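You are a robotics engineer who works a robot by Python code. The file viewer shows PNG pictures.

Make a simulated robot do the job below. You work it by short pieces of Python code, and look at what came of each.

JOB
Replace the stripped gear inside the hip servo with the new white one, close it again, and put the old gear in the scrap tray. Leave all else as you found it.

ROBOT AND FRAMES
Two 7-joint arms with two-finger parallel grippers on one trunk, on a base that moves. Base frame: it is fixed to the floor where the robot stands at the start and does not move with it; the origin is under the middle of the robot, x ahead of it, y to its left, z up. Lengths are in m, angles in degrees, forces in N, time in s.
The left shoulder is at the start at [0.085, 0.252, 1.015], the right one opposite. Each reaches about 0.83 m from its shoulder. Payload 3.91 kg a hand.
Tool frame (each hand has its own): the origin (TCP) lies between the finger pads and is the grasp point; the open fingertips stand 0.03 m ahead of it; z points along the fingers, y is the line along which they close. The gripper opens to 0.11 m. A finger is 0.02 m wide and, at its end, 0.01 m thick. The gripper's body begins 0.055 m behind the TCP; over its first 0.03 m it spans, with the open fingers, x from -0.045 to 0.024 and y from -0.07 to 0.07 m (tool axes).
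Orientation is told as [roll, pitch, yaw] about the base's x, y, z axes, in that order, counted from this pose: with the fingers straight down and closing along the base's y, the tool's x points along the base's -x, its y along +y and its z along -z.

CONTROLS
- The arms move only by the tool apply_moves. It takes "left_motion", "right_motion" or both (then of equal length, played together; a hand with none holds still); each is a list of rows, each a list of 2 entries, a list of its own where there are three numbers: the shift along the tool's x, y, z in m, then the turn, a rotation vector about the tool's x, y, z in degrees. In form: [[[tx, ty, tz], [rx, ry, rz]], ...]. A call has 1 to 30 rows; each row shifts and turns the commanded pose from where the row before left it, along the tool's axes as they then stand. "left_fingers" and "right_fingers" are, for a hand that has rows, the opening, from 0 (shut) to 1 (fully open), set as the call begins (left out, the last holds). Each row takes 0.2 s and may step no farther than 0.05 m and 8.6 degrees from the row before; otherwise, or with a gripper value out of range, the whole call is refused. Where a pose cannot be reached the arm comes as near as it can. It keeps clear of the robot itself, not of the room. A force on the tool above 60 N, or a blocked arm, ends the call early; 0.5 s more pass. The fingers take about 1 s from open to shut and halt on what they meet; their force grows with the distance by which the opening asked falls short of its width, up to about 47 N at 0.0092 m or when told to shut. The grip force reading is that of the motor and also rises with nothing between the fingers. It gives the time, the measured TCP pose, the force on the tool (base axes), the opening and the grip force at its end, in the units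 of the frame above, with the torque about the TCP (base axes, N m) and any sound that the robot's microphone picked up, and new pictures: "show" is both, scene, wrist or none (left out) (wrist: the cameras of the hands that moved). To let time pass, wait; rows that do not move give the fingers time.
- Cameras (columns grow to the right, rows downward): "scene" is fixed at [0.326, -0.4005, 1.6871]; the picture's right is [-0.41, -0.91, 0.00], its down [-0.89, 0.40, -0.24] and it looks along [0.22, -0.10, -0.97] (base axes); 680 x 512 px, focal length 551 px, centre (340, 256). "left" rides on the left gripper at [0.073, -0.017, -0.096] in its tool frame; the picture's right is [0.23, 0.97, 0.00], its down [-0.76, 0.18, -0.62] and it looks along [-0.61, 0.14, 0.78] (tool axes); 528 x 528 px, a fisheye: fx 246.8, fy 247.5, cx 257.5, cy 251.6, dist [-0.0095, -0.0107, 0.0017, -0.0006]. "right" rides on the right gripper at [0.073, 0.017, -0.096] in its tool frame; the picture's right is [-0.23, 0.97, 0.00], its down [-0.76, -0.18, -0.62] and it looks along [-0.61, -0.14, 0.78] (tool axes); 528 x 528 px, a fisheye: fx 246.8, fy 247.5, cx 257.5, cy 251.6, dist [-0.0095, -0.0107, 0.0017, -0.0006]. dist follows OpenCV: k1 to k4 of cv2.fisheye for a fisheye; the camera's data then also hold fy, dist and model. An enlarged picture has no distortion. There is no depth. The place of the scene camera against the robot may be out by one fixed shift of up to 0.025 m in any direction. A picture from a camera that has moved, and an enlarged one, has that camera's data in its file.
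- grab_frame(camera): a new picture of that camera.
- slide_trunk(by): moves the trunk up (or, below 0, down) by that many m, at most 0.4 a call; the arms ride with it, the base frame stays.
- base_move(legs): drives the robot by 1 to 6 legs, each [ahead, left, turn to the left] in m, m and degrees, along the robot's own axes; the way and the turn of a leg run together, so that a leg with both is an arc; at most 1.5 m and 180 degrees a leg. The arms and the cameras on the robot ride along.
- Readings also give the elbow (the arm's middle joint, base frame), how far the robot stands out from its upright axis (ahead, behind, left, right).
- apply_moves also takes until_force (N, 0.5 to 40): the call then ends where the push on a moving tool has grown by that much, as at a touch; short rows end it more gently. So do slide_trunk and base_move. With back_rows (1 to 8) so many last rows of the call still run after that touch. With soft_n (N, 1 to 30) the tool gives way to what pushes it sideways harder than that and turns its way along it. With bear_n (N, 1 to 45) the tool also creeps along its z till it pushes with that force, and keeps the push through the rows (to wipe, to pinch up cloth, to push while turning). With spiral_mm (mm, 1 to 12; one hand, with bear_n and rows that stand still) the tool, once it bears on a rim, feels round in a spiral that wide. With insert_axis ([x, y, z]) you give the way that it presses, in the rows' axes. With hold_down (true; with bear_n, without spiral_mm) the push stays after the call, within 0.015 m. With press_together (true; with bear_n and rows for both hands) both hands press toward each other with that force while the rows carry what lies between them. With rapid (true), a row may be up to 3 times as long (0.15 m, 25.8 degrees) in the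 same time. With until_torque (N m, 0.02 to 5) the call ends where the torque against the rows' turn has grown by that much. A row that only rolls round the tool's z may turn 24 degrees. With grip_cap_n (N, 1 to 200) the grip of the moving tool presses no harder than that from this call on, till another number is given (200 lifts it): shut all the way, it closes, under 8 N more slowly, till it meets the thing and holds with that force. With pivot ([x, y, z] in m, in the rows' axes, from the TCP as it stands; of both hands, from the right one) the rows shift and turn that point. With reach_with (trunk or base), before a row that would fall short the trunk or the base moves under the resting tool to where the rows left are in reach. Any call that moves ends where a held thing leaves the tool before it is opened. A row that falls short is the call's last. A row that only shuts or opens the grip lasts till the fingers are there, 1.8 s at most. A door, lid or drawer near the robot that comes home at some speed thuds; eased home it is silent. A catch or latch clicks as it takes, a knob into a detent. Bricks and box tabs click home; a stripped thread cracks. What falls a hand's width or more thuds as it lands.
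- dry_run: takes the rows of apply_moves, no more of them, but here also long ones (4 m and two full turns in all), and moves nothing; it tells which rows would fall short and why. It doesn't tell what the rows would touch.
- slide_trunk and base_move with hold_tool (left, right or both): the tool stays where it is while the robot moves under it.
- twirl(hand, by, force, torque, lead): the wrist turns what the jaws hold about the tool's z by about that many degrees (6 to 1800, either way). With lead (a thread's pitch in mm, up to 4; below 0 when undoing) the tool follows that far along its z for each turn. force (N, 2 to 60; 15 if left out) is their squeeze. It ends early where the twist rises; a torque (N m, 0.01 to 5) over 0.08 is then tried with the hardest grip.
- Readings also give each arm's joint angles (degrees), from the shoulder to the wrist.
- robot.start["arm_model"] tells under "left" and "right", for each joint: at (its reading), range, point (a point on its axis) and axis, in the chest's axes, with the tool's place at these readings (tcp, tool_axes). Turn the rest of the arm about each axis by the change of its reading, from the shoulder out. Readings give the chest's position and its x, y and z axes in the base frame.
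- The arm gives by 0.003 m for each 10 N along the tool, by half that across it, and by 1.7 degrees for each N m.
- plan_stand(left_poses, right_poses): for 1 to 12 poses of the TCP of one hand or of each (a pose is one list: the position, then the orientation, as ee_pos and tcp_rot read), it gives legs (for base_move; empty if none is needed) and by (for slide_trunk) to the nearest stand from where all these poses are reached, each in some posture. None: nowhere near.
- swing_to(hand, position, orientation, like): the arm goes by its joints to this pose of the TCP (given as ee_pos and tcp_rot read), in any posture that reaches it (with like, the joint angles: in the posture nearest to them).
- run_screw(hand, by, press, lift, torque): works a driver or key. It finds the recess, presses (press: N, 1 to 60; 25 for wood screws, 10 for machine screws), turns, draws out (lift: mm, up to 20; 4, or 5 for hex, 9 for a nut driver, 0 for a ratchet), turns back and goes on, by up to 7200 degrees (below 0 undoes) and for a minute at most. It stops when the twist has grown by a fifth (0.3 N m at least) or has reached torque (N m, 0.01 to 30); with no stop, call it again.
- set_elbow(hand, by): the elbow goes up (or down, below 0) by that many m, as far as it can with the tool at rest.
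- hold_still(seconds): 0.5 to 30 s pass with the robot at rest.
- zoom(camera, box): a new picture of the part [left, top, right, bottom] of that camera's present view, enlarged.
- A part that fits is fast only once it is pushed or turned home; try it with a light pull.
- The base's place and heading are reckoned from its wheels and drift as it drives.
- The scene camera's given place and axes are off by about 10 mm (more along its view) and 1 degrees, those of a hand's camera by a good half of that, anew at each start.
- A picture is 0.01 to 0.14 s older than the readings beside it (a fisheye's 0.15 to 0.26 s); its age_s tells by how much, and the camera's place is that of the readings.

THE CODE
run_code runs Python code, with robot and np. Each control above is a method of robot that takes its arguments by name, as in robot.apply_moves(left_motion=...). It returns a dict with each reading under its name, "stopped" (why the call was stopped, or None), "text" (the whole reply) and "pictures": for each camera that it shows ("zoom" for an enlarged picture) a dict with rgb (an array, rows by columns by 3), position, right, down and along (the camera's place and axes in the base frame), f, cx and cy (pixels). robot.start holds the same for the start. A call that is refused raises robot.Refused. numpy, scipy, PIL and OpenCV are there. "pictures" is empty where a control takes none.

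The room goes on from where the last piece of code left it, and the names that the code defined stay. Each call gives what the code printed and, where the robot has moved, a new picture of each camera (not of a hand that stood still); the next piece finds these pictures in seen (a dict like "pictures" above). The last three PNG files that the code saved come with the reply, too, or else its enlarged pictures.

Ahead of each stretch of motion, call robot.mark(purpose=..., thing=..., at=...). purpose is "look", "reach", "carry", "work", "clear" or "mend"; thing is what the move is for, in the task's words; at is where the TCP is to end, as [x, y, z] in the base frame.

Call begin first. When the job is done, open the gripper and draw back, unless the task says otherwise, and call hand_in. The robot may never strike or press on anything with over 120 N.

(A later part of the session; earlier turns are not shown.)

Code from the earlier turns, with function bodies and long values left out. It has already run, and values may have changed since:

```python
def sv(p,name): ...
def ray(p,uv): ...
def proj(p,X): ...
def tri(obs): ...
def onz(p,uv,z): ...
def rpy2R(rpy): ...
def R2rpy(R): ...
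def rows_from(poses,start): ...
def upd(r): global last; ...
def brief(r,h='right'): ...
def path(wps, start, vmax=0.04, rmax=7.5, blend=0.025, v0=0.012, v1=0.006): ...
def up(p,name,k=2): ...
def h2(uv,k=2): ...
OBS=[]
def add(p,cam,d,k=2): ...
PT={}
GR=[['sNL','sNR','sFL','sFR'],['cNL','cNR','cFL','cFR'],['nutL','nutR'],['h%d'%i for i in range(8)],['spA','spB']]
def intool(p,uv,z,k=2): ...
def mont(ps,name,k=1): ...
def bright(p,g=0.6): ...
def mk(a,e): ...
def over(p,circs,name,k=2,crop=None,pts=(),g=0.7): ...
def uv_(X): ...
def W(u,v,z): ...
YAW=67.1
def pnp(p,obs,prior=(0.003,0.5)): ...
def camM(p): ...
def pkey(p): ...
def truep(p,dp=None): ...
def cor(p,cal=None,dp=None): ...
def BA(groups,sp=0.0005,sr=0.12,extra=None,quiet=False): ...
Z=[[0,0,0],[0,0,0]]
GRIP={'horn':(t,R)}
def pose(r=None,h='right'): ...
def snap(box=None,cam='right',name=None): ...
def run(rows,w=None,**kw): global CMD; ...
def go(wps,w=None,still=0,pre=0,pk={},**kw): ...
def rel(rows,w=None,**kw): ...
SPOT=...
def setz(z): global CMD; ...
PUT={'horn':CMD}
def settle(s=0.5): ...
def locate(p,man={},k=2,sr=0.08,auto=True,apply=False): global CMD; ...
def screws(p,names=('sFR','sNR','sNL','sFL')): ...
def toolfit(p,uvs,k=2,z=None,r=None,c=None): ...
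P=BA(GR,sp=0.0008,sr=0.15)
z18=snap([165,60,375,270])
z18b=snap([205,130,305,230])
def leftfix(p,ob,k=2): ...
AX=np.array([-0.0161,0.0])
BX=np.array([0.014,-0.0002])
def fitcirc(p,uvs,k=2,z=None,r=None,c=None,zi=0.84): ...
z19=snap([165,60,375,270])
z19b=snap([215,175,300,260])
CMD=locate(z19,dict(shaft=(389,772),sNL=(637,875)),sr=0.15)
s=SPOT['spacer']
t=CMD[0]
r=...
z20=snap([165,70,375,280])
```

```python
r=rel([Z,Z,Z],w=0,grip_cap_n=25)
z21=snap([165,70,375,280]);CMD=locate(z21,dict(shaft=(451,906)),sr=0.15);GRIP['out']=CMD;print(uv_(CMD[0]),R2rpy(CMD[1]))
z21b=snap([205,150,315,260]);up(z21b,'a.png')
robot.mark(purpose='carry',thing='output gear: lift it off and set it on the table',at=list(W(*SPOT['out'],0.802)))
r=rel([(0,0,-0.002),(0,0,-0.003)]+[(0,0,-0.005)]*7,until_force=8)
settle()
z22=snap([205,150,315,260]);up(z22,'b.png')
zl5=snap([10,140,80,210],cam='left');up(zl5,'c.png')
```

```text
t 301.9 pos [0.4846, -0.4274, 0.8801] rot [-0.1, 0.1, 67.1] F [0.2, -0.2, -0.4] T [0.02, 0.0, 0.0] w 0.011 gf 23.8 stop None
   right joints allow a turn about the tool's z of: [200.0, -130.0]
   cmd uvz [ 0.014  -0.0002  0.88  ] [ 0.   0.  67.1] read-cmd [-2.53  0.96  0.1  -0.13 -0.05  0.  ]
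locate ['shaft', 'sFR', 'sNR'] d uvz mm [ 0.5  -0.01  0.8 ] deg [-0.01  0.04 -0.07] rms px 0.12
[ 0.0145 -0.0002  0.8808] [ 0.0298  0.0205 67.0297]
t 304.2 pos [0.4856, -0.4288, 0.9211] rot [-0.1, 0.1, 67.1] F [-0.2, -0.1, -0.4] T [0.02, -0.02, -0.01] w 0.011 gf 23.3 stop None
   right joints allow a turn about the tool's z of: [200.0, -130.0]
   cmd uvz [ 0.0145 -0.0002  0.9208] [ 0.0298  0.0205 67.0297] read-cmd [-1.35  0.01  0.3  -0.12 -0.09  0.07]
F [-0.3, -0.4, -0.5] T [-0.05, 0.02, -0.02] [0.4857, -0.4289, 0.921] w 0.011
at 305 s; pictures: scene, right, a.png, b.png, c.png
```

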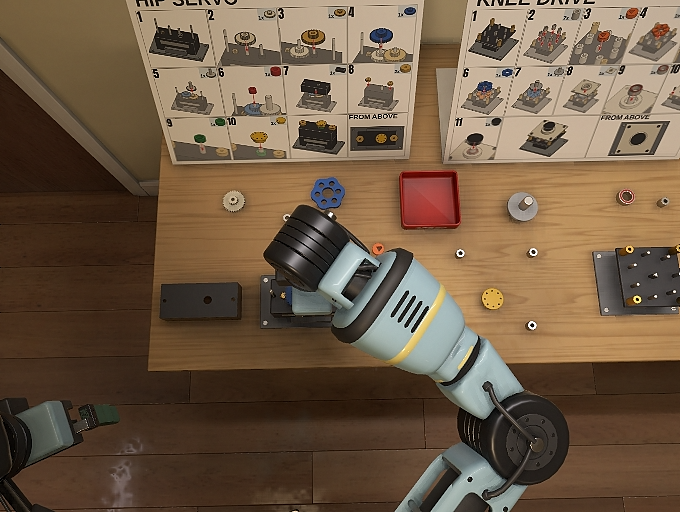

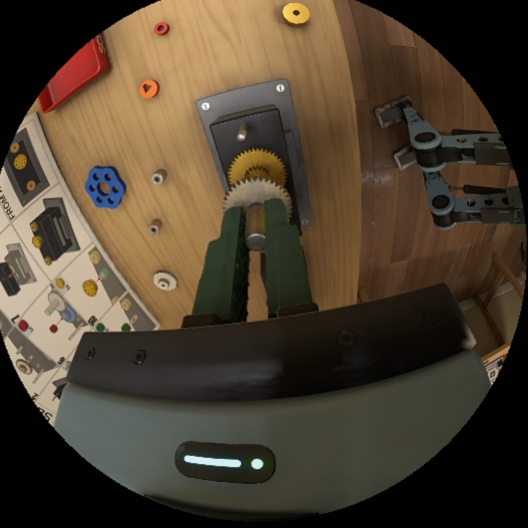

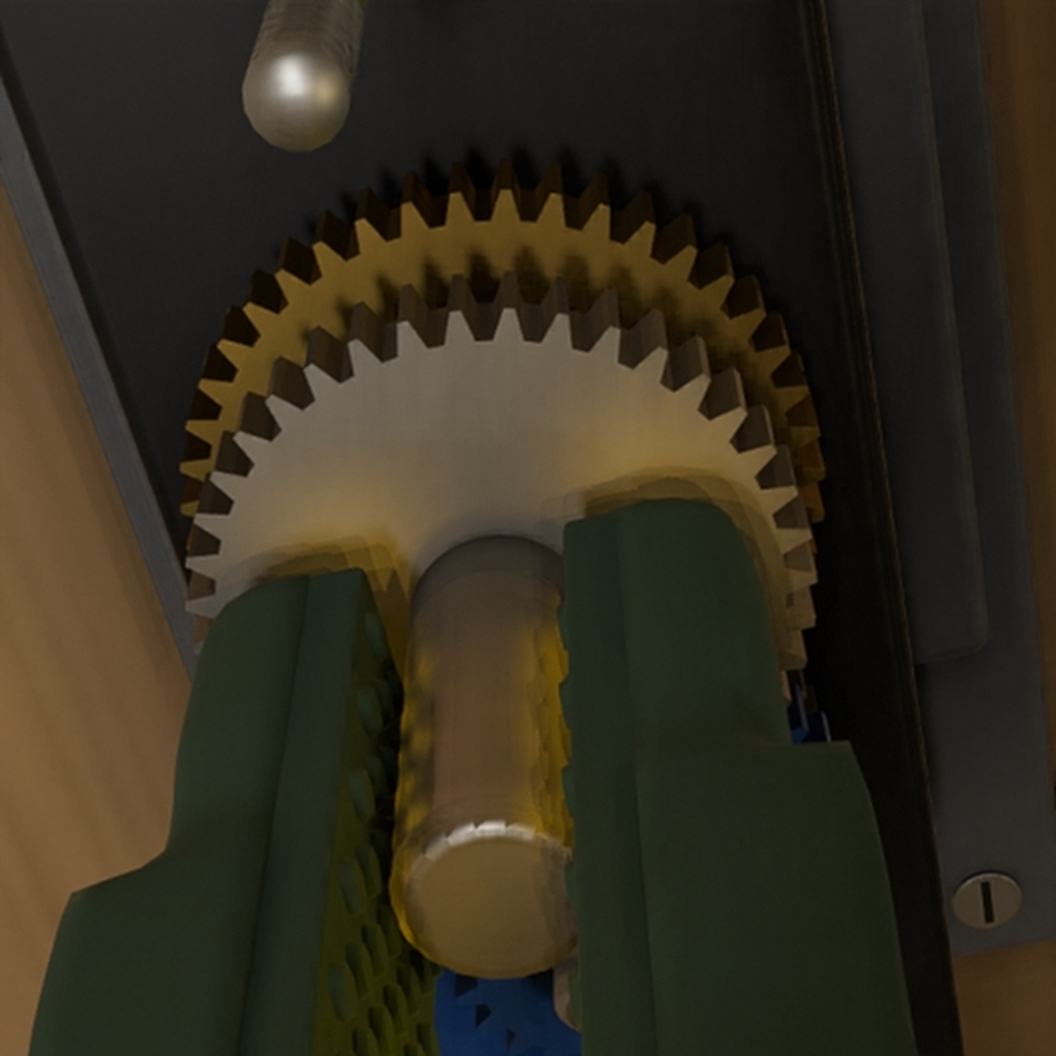

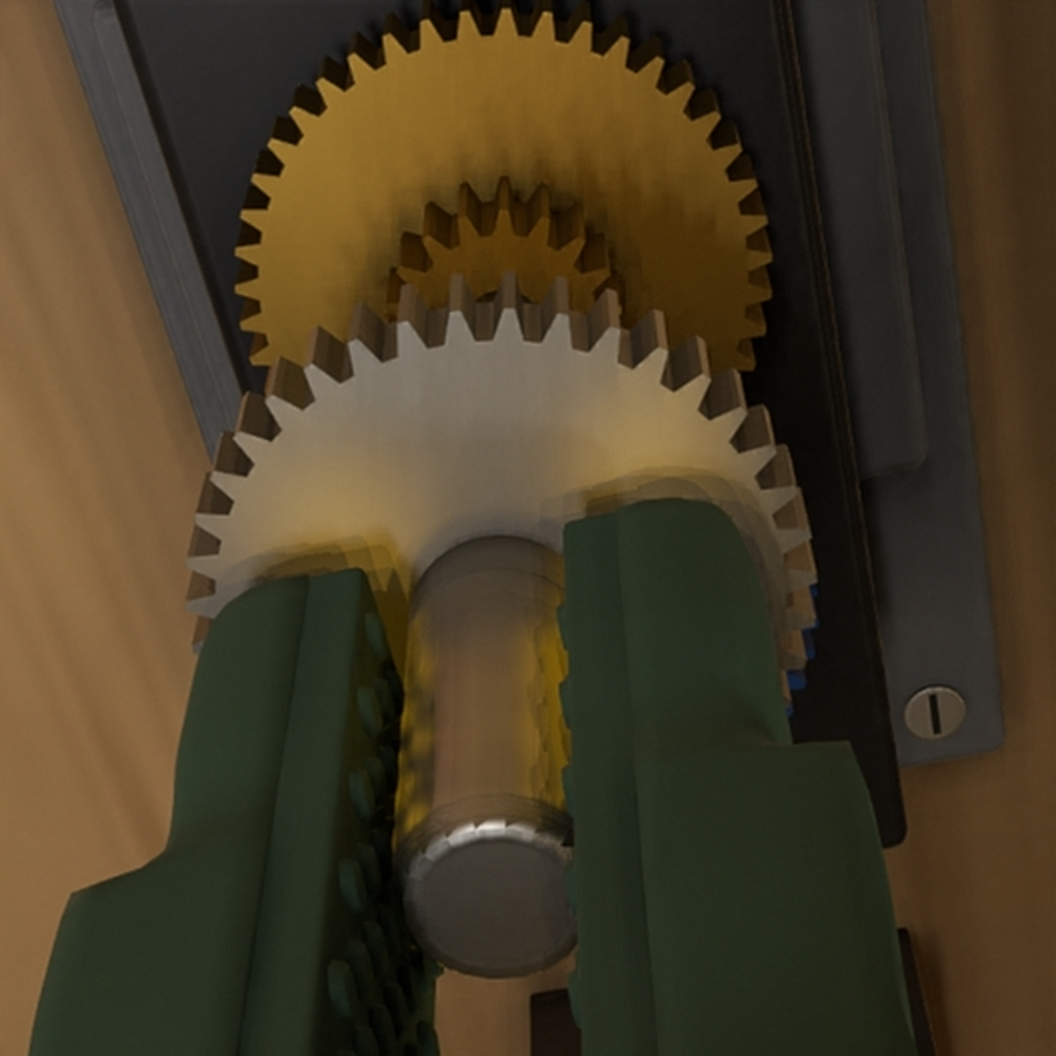

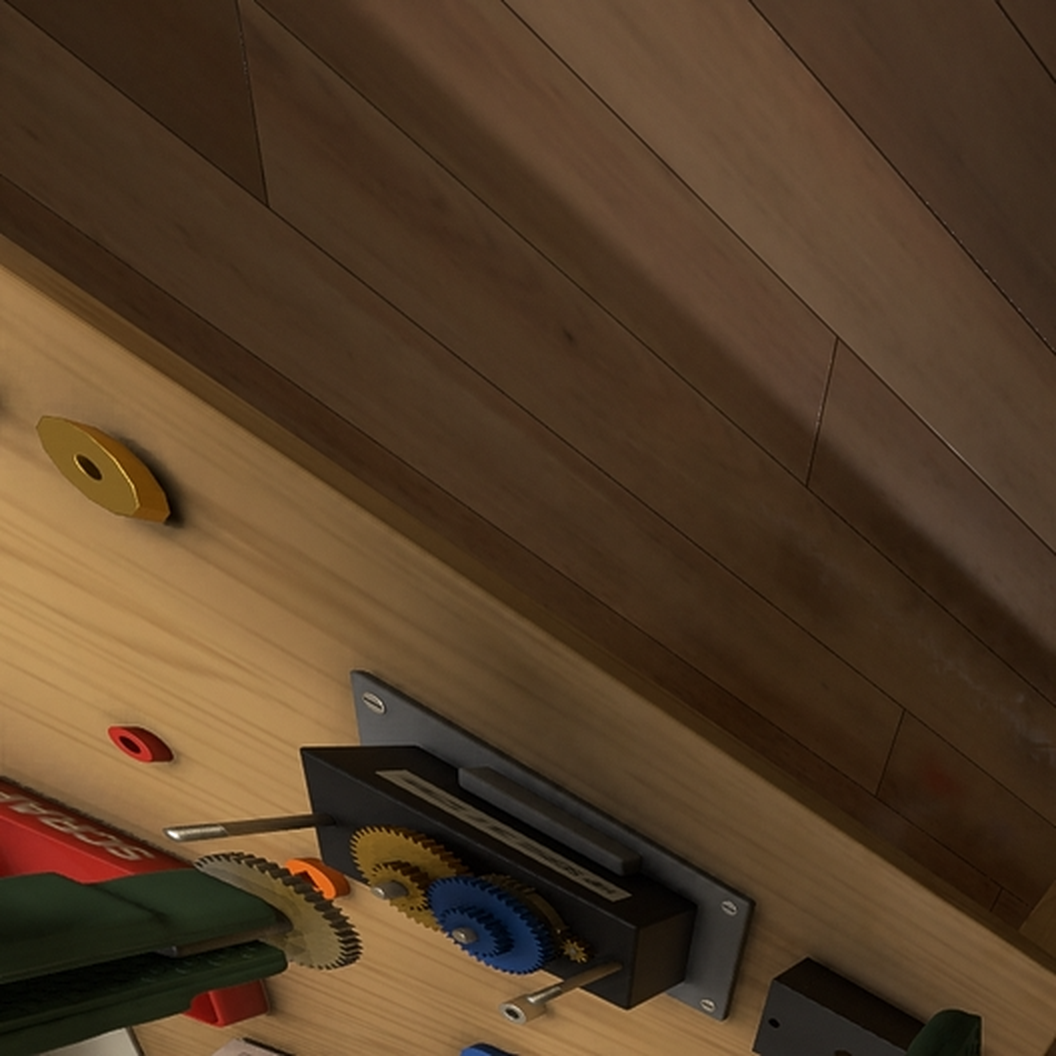

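```python
z22w=snap([165,70,375,280]);tc=locate(z22w,sr=0.1)
top=[(190,560),(194,516),(212,474),(236,434),(268,398),(307,367),(352,341),(404,322),(456,311),(509,309),(563,314),(616,328),(664,348),(707,376),(745,410),(774,447),(797,488)]
print('out top',toolfit(z22,top,r=0.02076),toolfit(z22,top,c=(-0.0005,0)))
print('out bottom',toolfit(z22,[(317,329),(360,303),(408,286),(459,276),(510,273),(560,277),(611,290),(658,311),(700,338)],c=(-0.0005,0),r=0.02076))
print('brass pinion top',fitcirc(z22,[(401,268),(426,235),(462,215),(504,208),(548,215),(584,237),(609,268)],c=BX,r=0.00986))
print('brass pinion bot',fitcirc(z22,[(404,235),(428,204),(464,184),(504,177),(546,184),(581,205),(604,236)],c=BX,r=0.00986))
print('brass wheel',fitcirc(z22,[(236,250),(241,212),(253,175),(270,141),(292,112),(318,83),(350,57),(386,35),(424,20),(465,11),(506,9),(548,13),(588,21),(626,37),(661,58),(692,85),(718,115),(740,147),(756,182),(766,220),(773,259)],c=BX))
```

```text
locate ['sFR', 'sNR'] d uvz mm [-0.37  0.06 -0.09] deg [ 0.   -0.   -0.02] rms px 0.08
out top (array([ 0.02,  0.05, 38.38, 20.76]), 0.062) (array([-0.5 ,  0.  , 39.21, 20.94]), 0.076)
out bottom (array([-0.5 ,  0.  , 45.45, 20.76]), 0.034)
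brass pinion top {'c': array([ 0.014 , -0.0002]), 'z': 0.83286, 'r': 0.00986, 'rms': 0.053, 'ang': array([ 46.8,  26.5,   6.8, -13.4, -34.6, -54.7, -74.1])}
brass pinion bot {'c': array([ 0.014 , -0.0002]), 'z': 0.8256, 'r': 0.00986, 'rms': 0.043, 'ang': array([ 46.4,  26.8,   6.6, -13.4, -34.2, -54.2, -73.6])}
brass wheel {'c': array([ 0.014 , -0.0002]), 'z': 0.82564, 'r': 0.02313, 'rms': 0.063, 'ang': array([ 67.5,  59.3,  51.1,  43.1,  35.6,  27.6,  19.2,  10.7,   2.6,  -5.7, -13.8, -22.1, -30.2, -38.4, -46.6, -54.9, -63.1, -71.2, -79.3, -87.7,
       -96.2])}
at 305 s; pictures: 169_zoom.png
```

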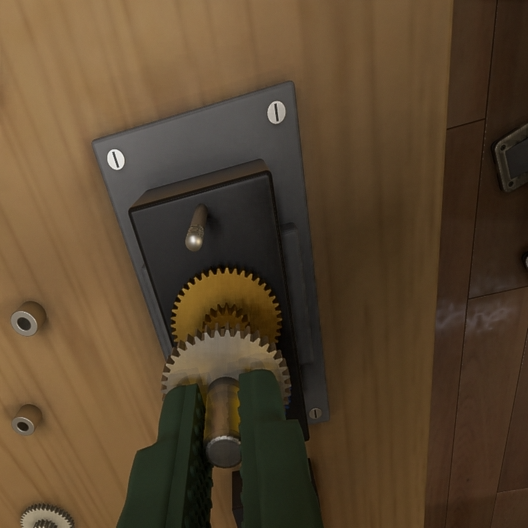

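```python
s=SPOT['out']
r=go([(W(0.13,0,0.925),YAW),(W(*s,0.88),YAW),(W(*s,0.808),YAW)],pk=dict(blend=0.04,vmax=0.045,v0=0.008,v1=0.004))
z0=r['right_ee_pos'][2];zc0=CMD[0][2]
r=rel([(0,0,0.0015)]*7,until_force=2.0)
setz(zc0+r['right_ee_pos'][2]-z0);print(CMD[0]);settle()
zo=snap([205,150,315,260],name='a.png');zs7=snap([260,255,370,338],cam='scene',name='b.png')
```

```text
t 307.3 pos [0.3916, -0.6438, 0.8078] rot [-0.1, 0.1, 67.1] F [-0.3, 1.1, -0.8] T [0.0, -0.01, -0.01] w 0.011 gf 23.9 stop None
   right joints allow a turn about the tool's z of: [240.0, -100.0]
   cmd uvz [ 0.25  -0.005  0.808] [ 0.   0.  67.1] read-cmd [ 0.73  0.09 -0.2  -0.13 -0.05  0.  ]
t 308.8 pos [0.391, -0.6453, 0.804] rot [-0.1, 0.2, 67.1] F [0.1, -0.6, 0.0] T [-0.01, 0.0, 0.03] w 0.011 gf 23.3 stop stopped in row 5 (right hand): the force on the tool changed by as much as was asked; the commanded pose now lies on the row's line, as far along as the tool got
   right joints allow a turn about the tool's z of: [240.0, -100.0] | stopped in row 5 (right hand): the force on the tool changed by as much as was asked; the commanded pose now lies on the row's line, as far along as the tool got
   cmd uvz [ 0.25   -0.005   0.7975] [ 0.   0.  67.1] read-cmd [ 0.13 -1.41  6.5  -0.22 -0.01  0.  ]
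[ 0.3909 -0.6439  0.8042]
F [-1.1, -0.5, 0.8] T [0.01, 0.02, 0.01] [0.391, -0.6453, 0.804] w 0.011
at 309 s; pictures: scene, right, a.png, b.png
```

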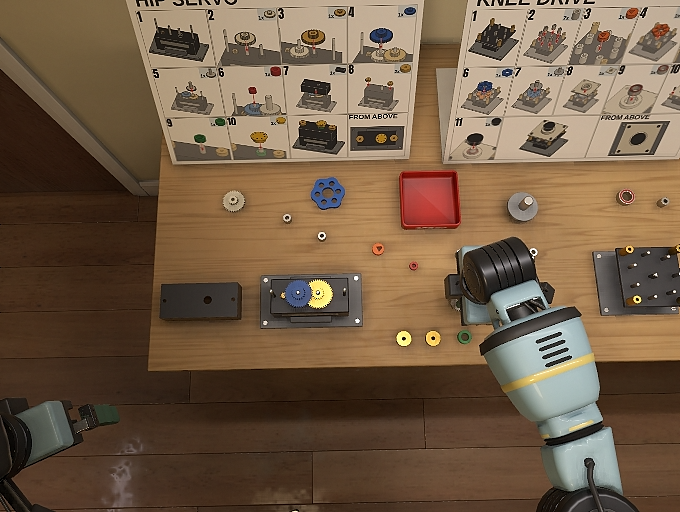

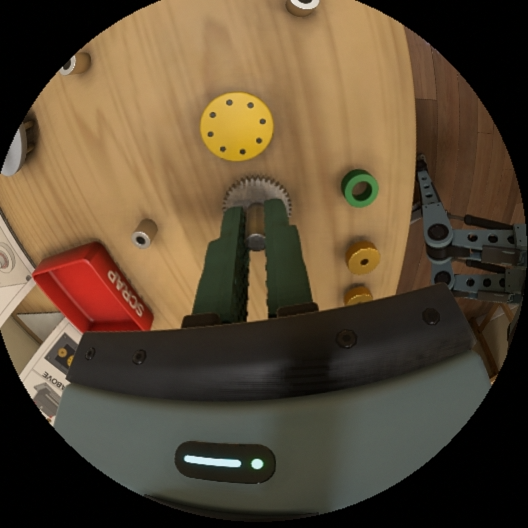

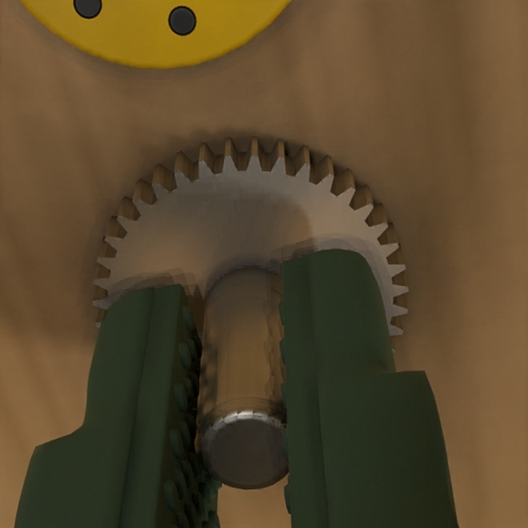

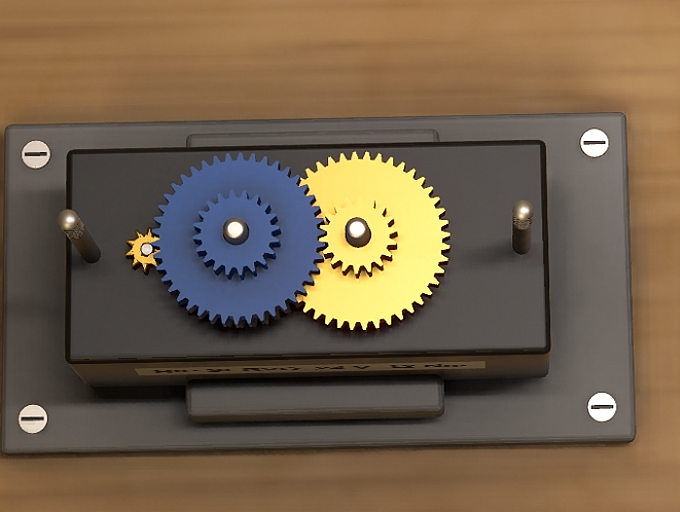

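```python
setz(0.8038);PUT['out']=CMD
robot.mark(purpose='clear',thing='output gear',at=list(W(*SPOT['out'],0.86)))
r=rel([Z],w=0.032,grip_cap_n=200)
robot.mark(purpose='reach',thing='blue gear',at=list(W(*AX,0.8676)))
r=go([(W(*SPOT['out'],0.885),YAW),(W(0.11,0,0.918),YAW),(W(*AX,0.918),YAW),(W(*AX,0.882),YAW)],pk=dict(blend=0.03,vmax=0.045,v1=0.004),still=3)
z23=snap([165,60,375,270]);tc=locate(z23,sr=0.1);up(z23,'a.png')
z23b=snap([205,140,305,240]);up(z23b,'b.png')
```

```text
t 309.9 pos [0.3905, -0.645, 0.804] rot [-0.1, 0.1, 67.1] F [-0.7, 0.1, -0.8] T [-0.03, 0.0, 0.01] w 0.0319 gf 0.1 stop None
   right joints allow a turn about the tool's z of: [240.0, -100.0]
   cmd uvz [ 0.25   -0.005   0.8038] [ 0.   0.  67.1] read-cmd [-0.37 -1.11  0.2  -0.13 -0.05  0.  ]
t 313.0 pos [0.4982, -0.4007, 0.8819] rot [-0.1, 0.1, 67.1] F [0.3, 0.1, 0.1] T [-0.01, -0.03, -0.01] w 0.0319 gf 0.1 stop None
   right joints allow a turn about the tool's z of: [200.0, -140.0]
   cmd uvz [-0.0161  0.      0.882 ] [ 0.   0.  67.1] read-cmd [-0.83  0.01 -0.1  -0.13 -0.05  0.  ]
locate ['sFR', 'sNR'] d uvz mm [-0.03 -0.11 -0.71] deg [-0.   -0.   -0.04] rms px 0.14
at 313 s; pictures: scene, right, a.png, b.png
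```

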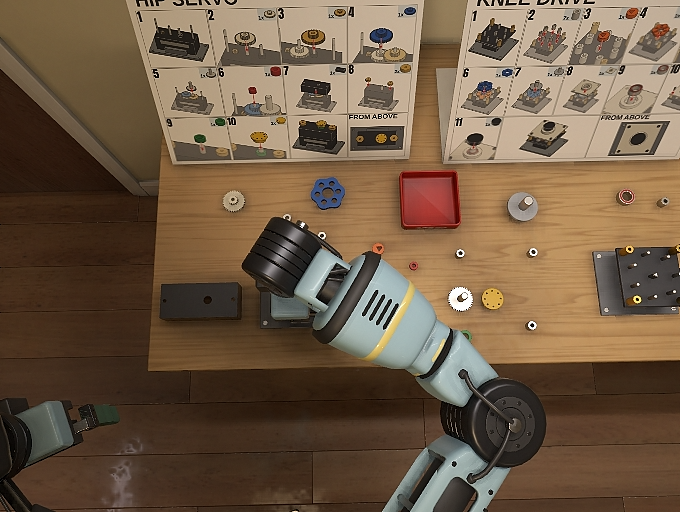

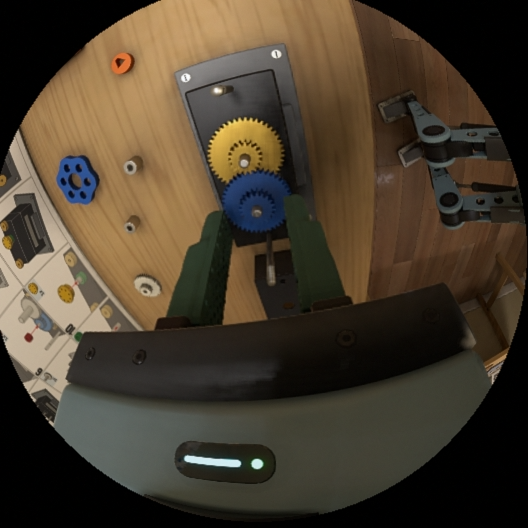

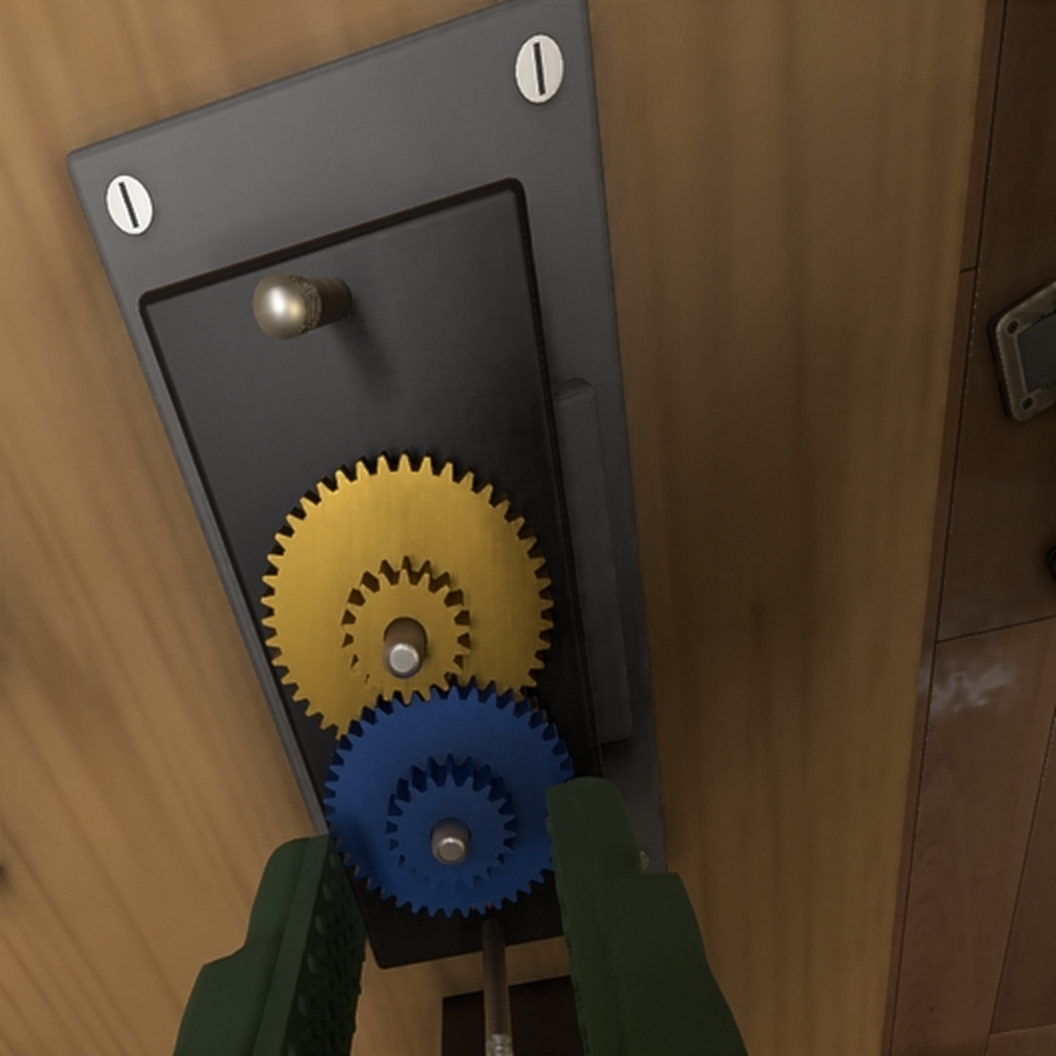

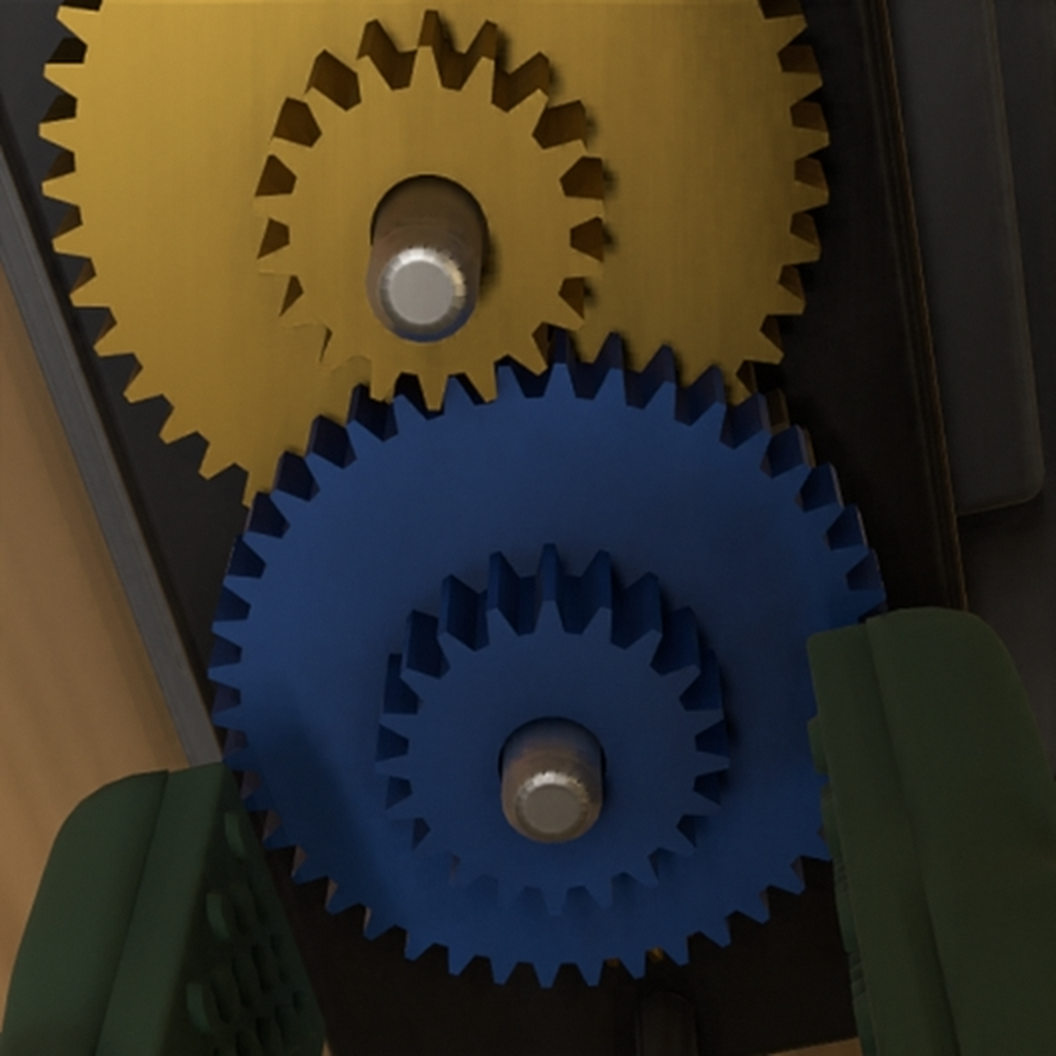

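```python
def addauto(p):
    for n,uv in screws(p,('sFR','sNR')).items(): OBS.append((p,n,tuple(uv)))
tc=locate(z23,sr=0.1,apply=True);z23b['tcp']=tc
addauto(z23);addauto(z18);addauto(z20)
add(z23,'right',dict(studR=(283,307),pinB=(402,658),pinA=(450,848)));add(z23b,'right',dict(pinA=(552,806),pinB=(422,287)))
add(z18,'right',dict(studR=(322,299),shaft=(403,658),sNL=(617,809),studL=(493,983)));add(z18b,'right',dict(pinA=(553,692),shaft=(427,402),sNL=(992,801)))
add(z20,'right',dict(studR=(367,568),shaft=(451,906),pinA=(490,942)))
add(zs7,'scene',dict(pinA=(235,229),pinB=(356,229),studR=(523,211),studL=(68,220),sFL=(35,154),sFR=(594,143),sNL=(32,419),sNR=(601,407)),1)
zl5b=snap([30,160,70,200],cam='left');up(zl5b,'c.png')
PT['pinA']=W(*AX,0.848);PT['pinB']=W(*BX,0.841)
P=BA(GR,sp=0.0006,sr=0.15,quiet=True)
for n in('pinA','pinB','shaft','studR','studL','nutR','nutL','sFR','sNR','sNL','sFL','newg'): print(n,uv_(P[n]))
CMD=truep(z23);print(uv_(CMD[0]),R2rpy(CMD[1]))
```

```text
locate ['sFR', 'sNR'] d uvz mm [-0.03 -0.11 -0.71] deg [-0.   -0.   -0.04] rms px 0.14
rms 0.5752078406425603 max 5.020295013744715 a,e [0.0097 0.0007] right [ 2.1206 -1.0892  7.0485] [-0.2526 -0.3115  0.1665] sd [0.2945 0.2341 0.6281]
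pinA [-0.0163  0.      0.8463]
pinB [ 0.0142 -0.0001  0.8433]
shaft [ 0.0141 -0.0002  0.8738]
studR [ 0.0555 -0.0005  0.8639]
studL [-0.055   0.0001  0.8641]
nutR [ 0.0556 -0.0004  0.8672]
nutL [-0.055   0.0002  0.8671]
sFR [0.0768 0.0357 0.7664]
sNR [ 0.0765 -0.0367  0.7664]
sNL [-0.0764 -0.0361  0.7664]
sFL [-0.0762  0.0362  0.7664]
newg [-0.133   0.1791  0.7725]
[-0.0162  0.      0.8813] [ 0.0752  0.0098 67.0986]
at 313 s; pictures: c.png
```

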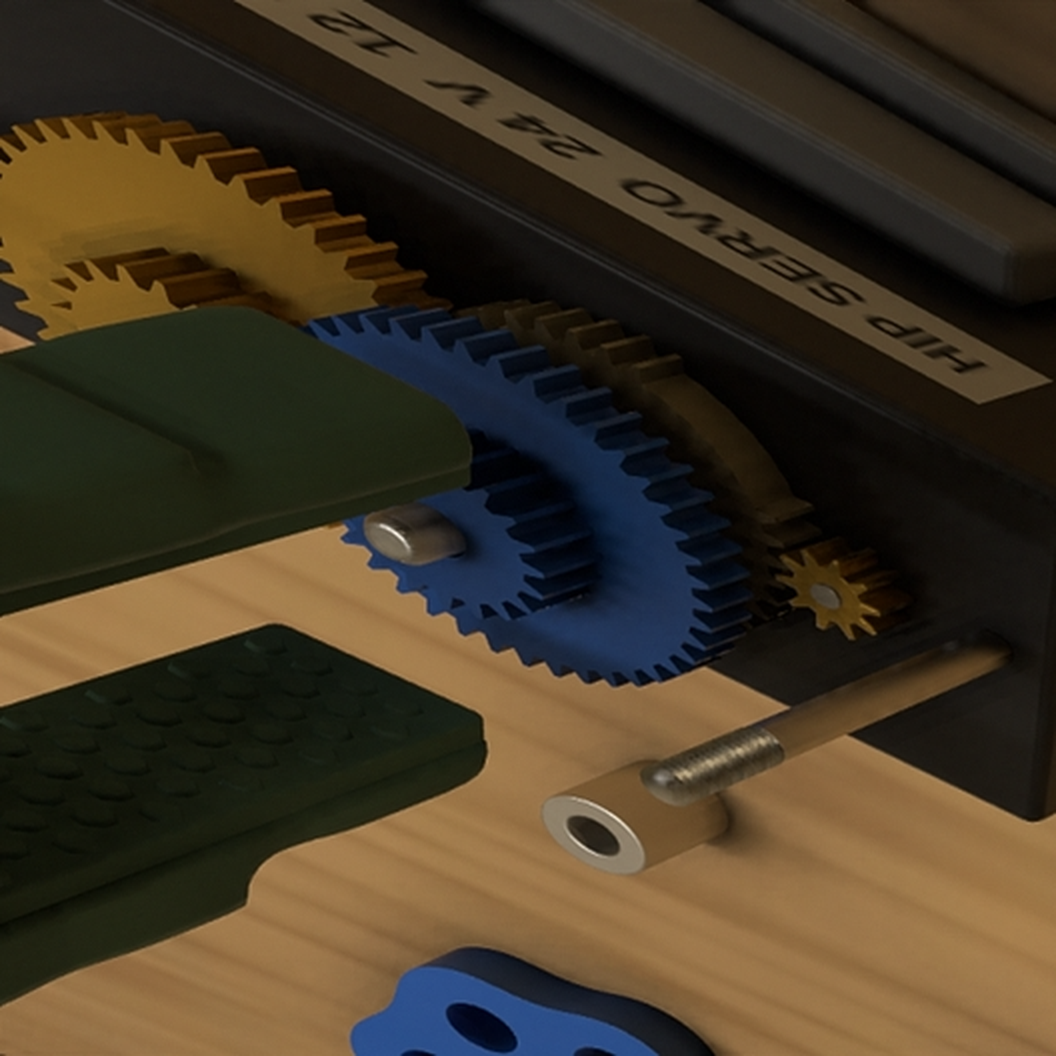

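```python
AX=np.array([-0.0162,0.0]);BX=np.array([0.0141,-0.0001])
r=go([(W(*AX,0.8676),YAW)],pk=dict(v0=0.004,v1=0.003))
r=rel([Z,Z,Z],w=0,grip_cap_n=20)
z24=snap([165,60,375,270]);tc=locate(z24,sr=0.1)
z24b=snap([205,155,305,255]);up(z24b,'a.png');GRIP['blue']=CMD
```

```text
t 313.9 pos [0.4985, -0.4001, 0.869] rot [-0.1, 0.2, 67.1] F [-0.4, 0.5, 0.4] T [-0.01, 0.0, 0.01] w 0.0319 gf 0.0 stop None
   right joints allow a turn about the tool's z of: [200.0, -140.0]
   cmd uvz [-0.0162 -0.      0.8676] [ 0.   0.  67.1] read-cmd [-0.56  0.52  1.4  -0.22 -0.01  0.  ]
t 315.4 pos [0.4982, -0.4, 0.8689] rot [-0.1, 0.2, 67.1] F [-0.5, -0.3, 0.0] T [-0.01, 0.04, -0.01] w 0.0182 gf 17.6 stop None
   right joints allow a turn about the tool's z of: [200.0, -140.0]
   cmd uvz [-0.0162 -0.      0.8676] [ 0.   0.  67.1] read-cmd [-0.86  0.62  1.3  -0.22 -0.01  0.  ]
locate ['sFR', 'sNR'] d uvz mm [0.25 0.02 0.69] deg [-0.   -0.   -0.04] rms px 0.12
at 315 s; pictures: scene, right, a.png
```

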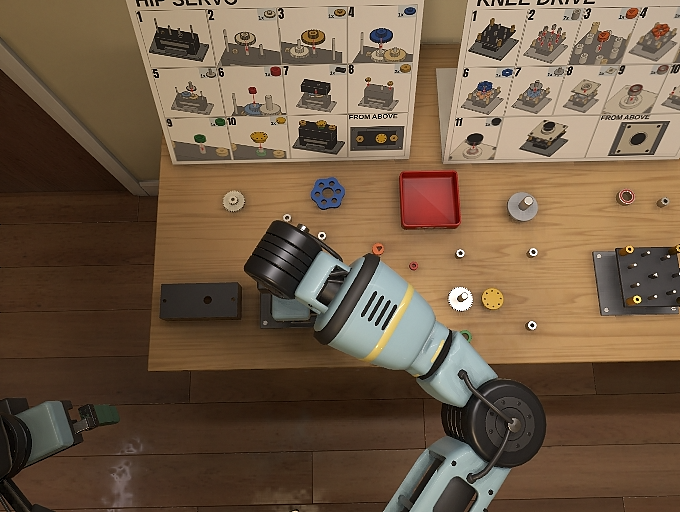

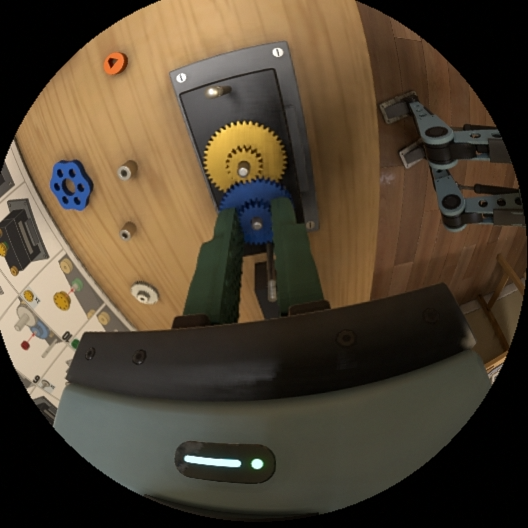

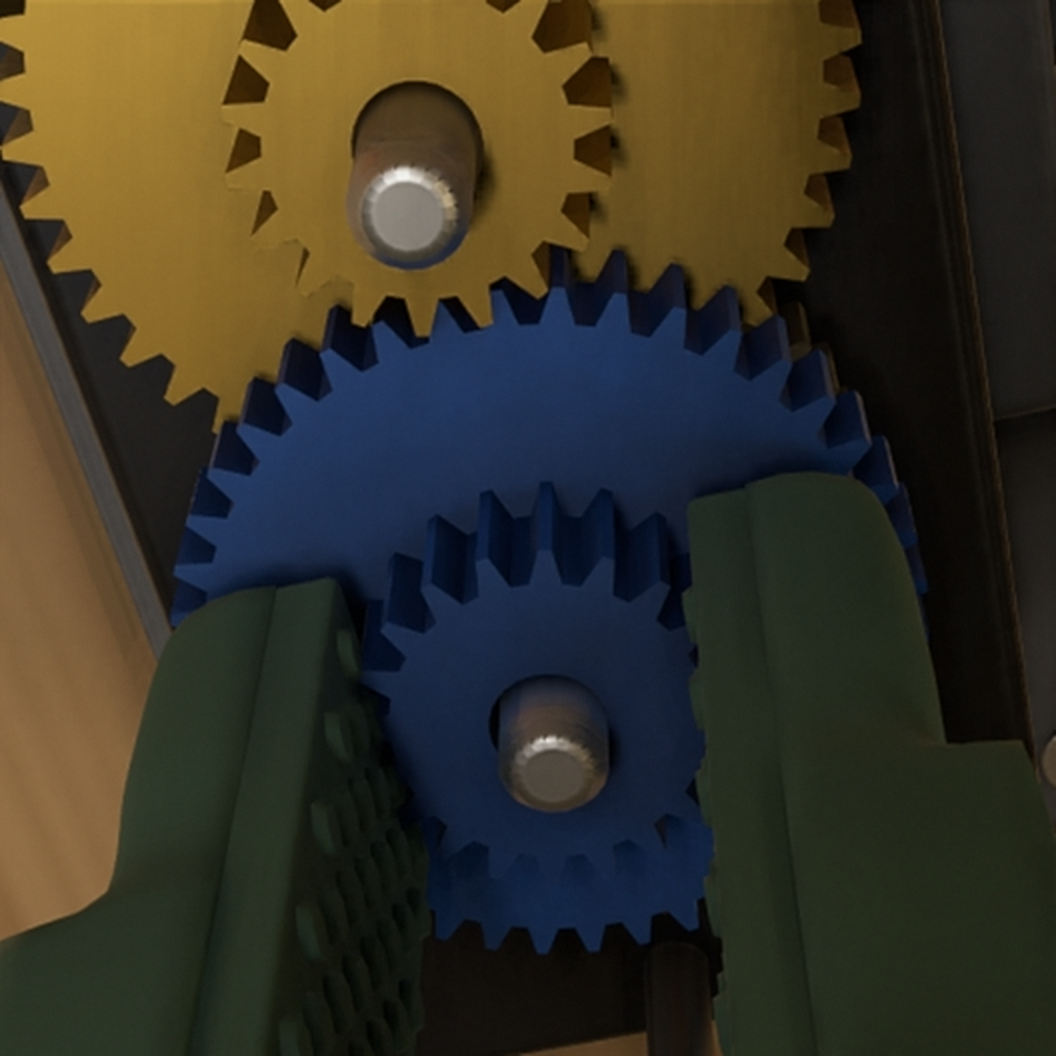

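```python
CMD=locate(z24,sr=0.1);z24b['tcp']=CMD;GRIP['blue']=CMD
robot.mark(purpose='carry',thing='blue gear: lift it off and set it on the table',at=list(W(*SPOT['blue'],0.798)))
r=rel([(0,0,-0.002),(0,0,-0.003)]+[(0,0,-0.005)]*8,until_force=8)
settle()
z25=snap([205,155,305,255]);up(z25,'b.png');z25w=snap([165,60,375,270]);locate(z25w,sr=0.1)
zl6=snap([25,160,70,205],cam='left');up(zl6,'c.png')
print('blue top',toolfit(z25,[(186,518),(208,472),(239,423),(277,384),(322,352),(377,323),(437,302),(497,290),(559,287),(620,292),(679,308),(735,333),(785,363),(830,403),(868,447),(439,938),(492,949),(543,952),(593,950),(643,943),(692,930)],r=0.0218))
```

```text
locate ['sFR', 'sNR'] d uvz mm [0.25 0.02 0.69] deg [-0.   -0.   -0.04] rms px 0.12
t 317.9 pos [0.4981, -0.401, 0.9133] rot [-0.1, 0.1, 67.1] F [-1.5, -0.6, -0.6] T [-0.01, -0.03, -0.02] w 0.0182 gf 17.3 stop None
   right joints allow a turn about the tool's z of: [200.0, -140.0]
   cmd uvz [-0.016   0.      0.9133] [-0.0047  0.0018 67.0629] read-cmd [-0.88 -0.15  0.01 -0.13 -0.05  0.04]
F [-0.2, 0.2, -0.3] T [0.01, -0.02, -0.02] [0.4981, -0.401, 0.9134] w 0.0182
locate ['sFR', 'sNR'] d uvz mm [ 0.08 -0.02 -0.2 ] deg [-0.   -0.   -0.02] rms px 0.08
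blue top (array([ 0.39, -0.23, 33.64, 21.8 ]), 0.064)
at 318 s; pictures: scene, right, b.png, c.png
```

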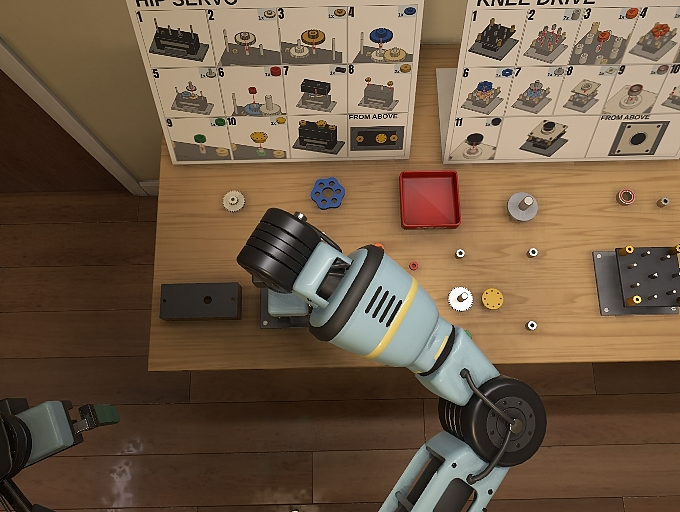

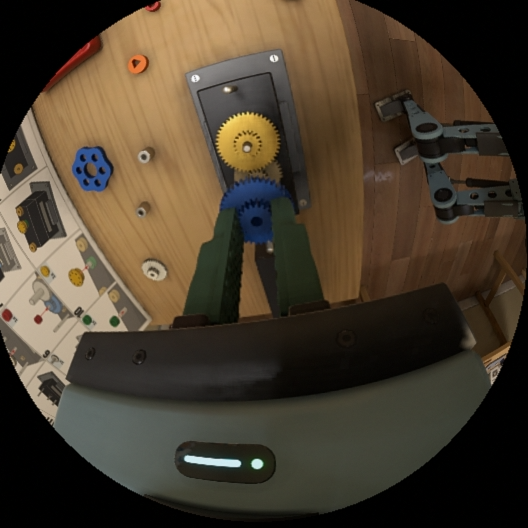

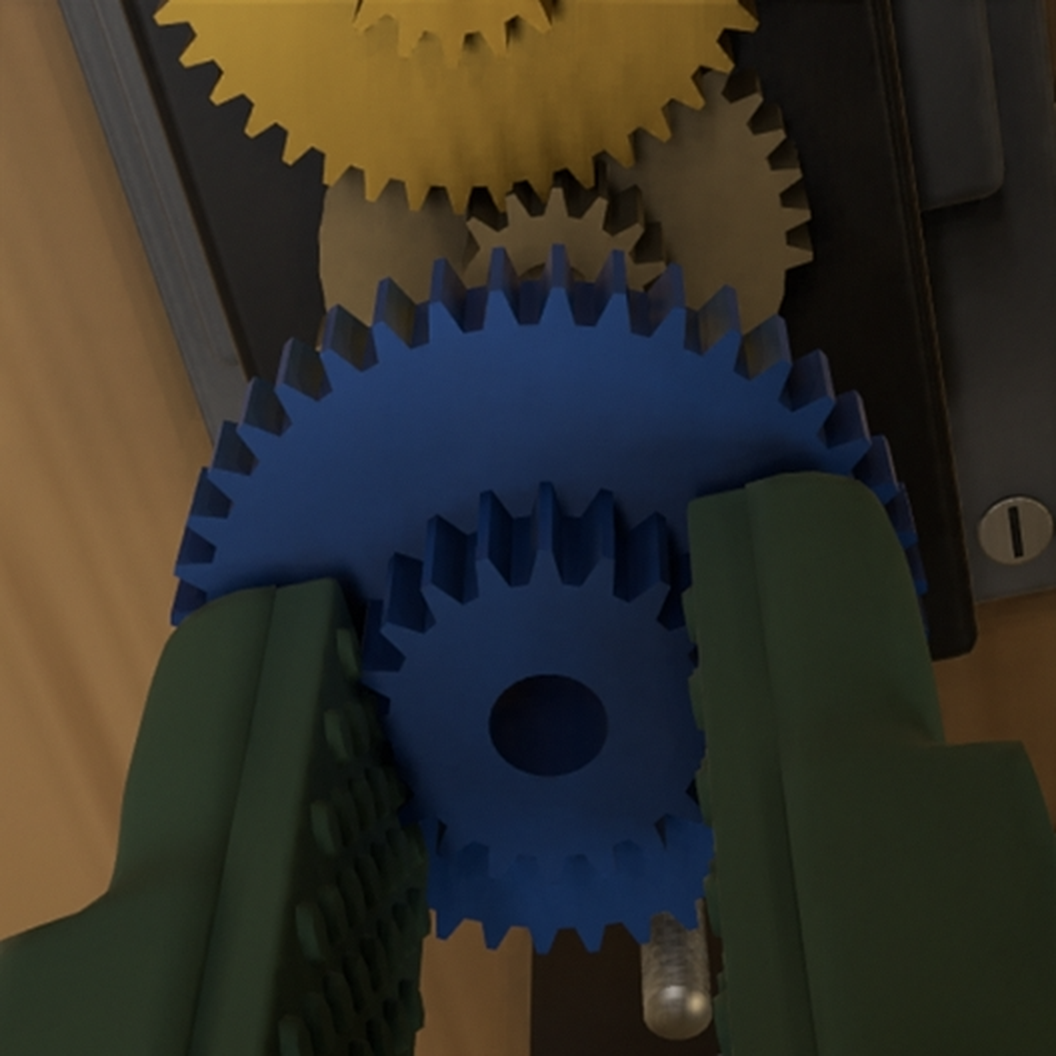

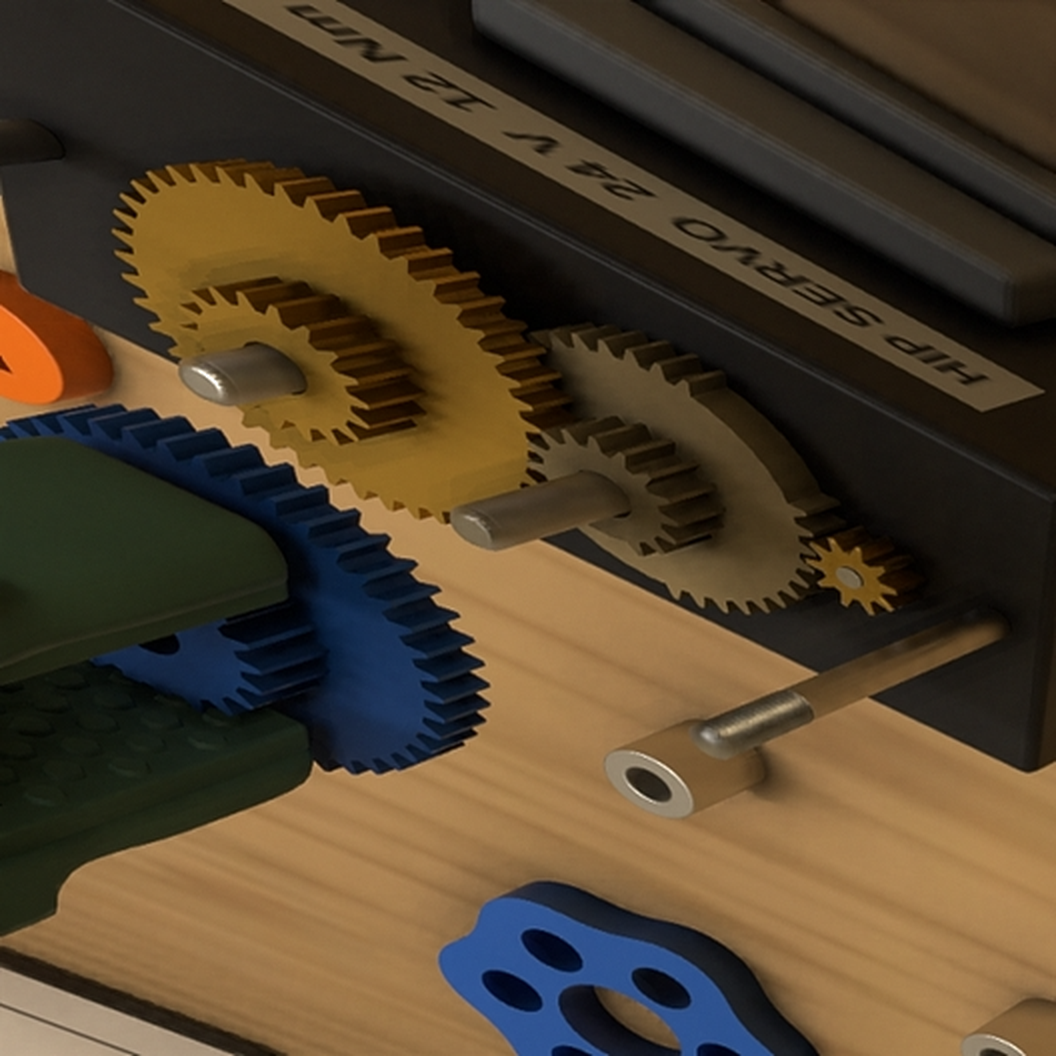

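```python
print('blue bottom',toolfit(z25,[(334,308),(385,279),(441,259),(499,248),(559,244),(618,250),(676,264),(730,287),(779,315)],c=(0.00039,-0.00023),r=0.0218))
s=SPOT['blue']
r=go([(W(0.02,0,0.92),YAW),(W(0.12,0,0.92),YAW),(W(*s,0.87),YAW),(W(*s,0.7985),YAW)],pk=dict(blend=0.035,vmax=0.045,v0=0.008,v1=0.002),still=3)
print(r.get('right_mean force'))
zb=snap([205,155,305,255],name='a.png');zs8=snap([260,255,370,338],cam='scene',name='b.png')
```

```text
blue bottom (array([ 0.39, -0.23, 39.6 , 21.8 ]), 0.094)
t 321.3 pos [0.4123, -0.5957, 0.799] rot [-0.1, 0.2, 67.1] F [-0.2, -0.5, 0.5] T [0.01, 0.03, -0.01] w 0.0182 gf 17.0 stop None
   right joints allow a turn about the tool's z of: [230.0, -100.0]
   cmd uvz [ 0.197  -0.005   0.7985] [ 0.   0.  67.1] read-cmd [ 0.8  -0.63  0.5  -0.22 -0.01  0.  ]
[0.14, -0.33, 0.04]
at 321 s; pictures: scene, right, a.png, b.png
```

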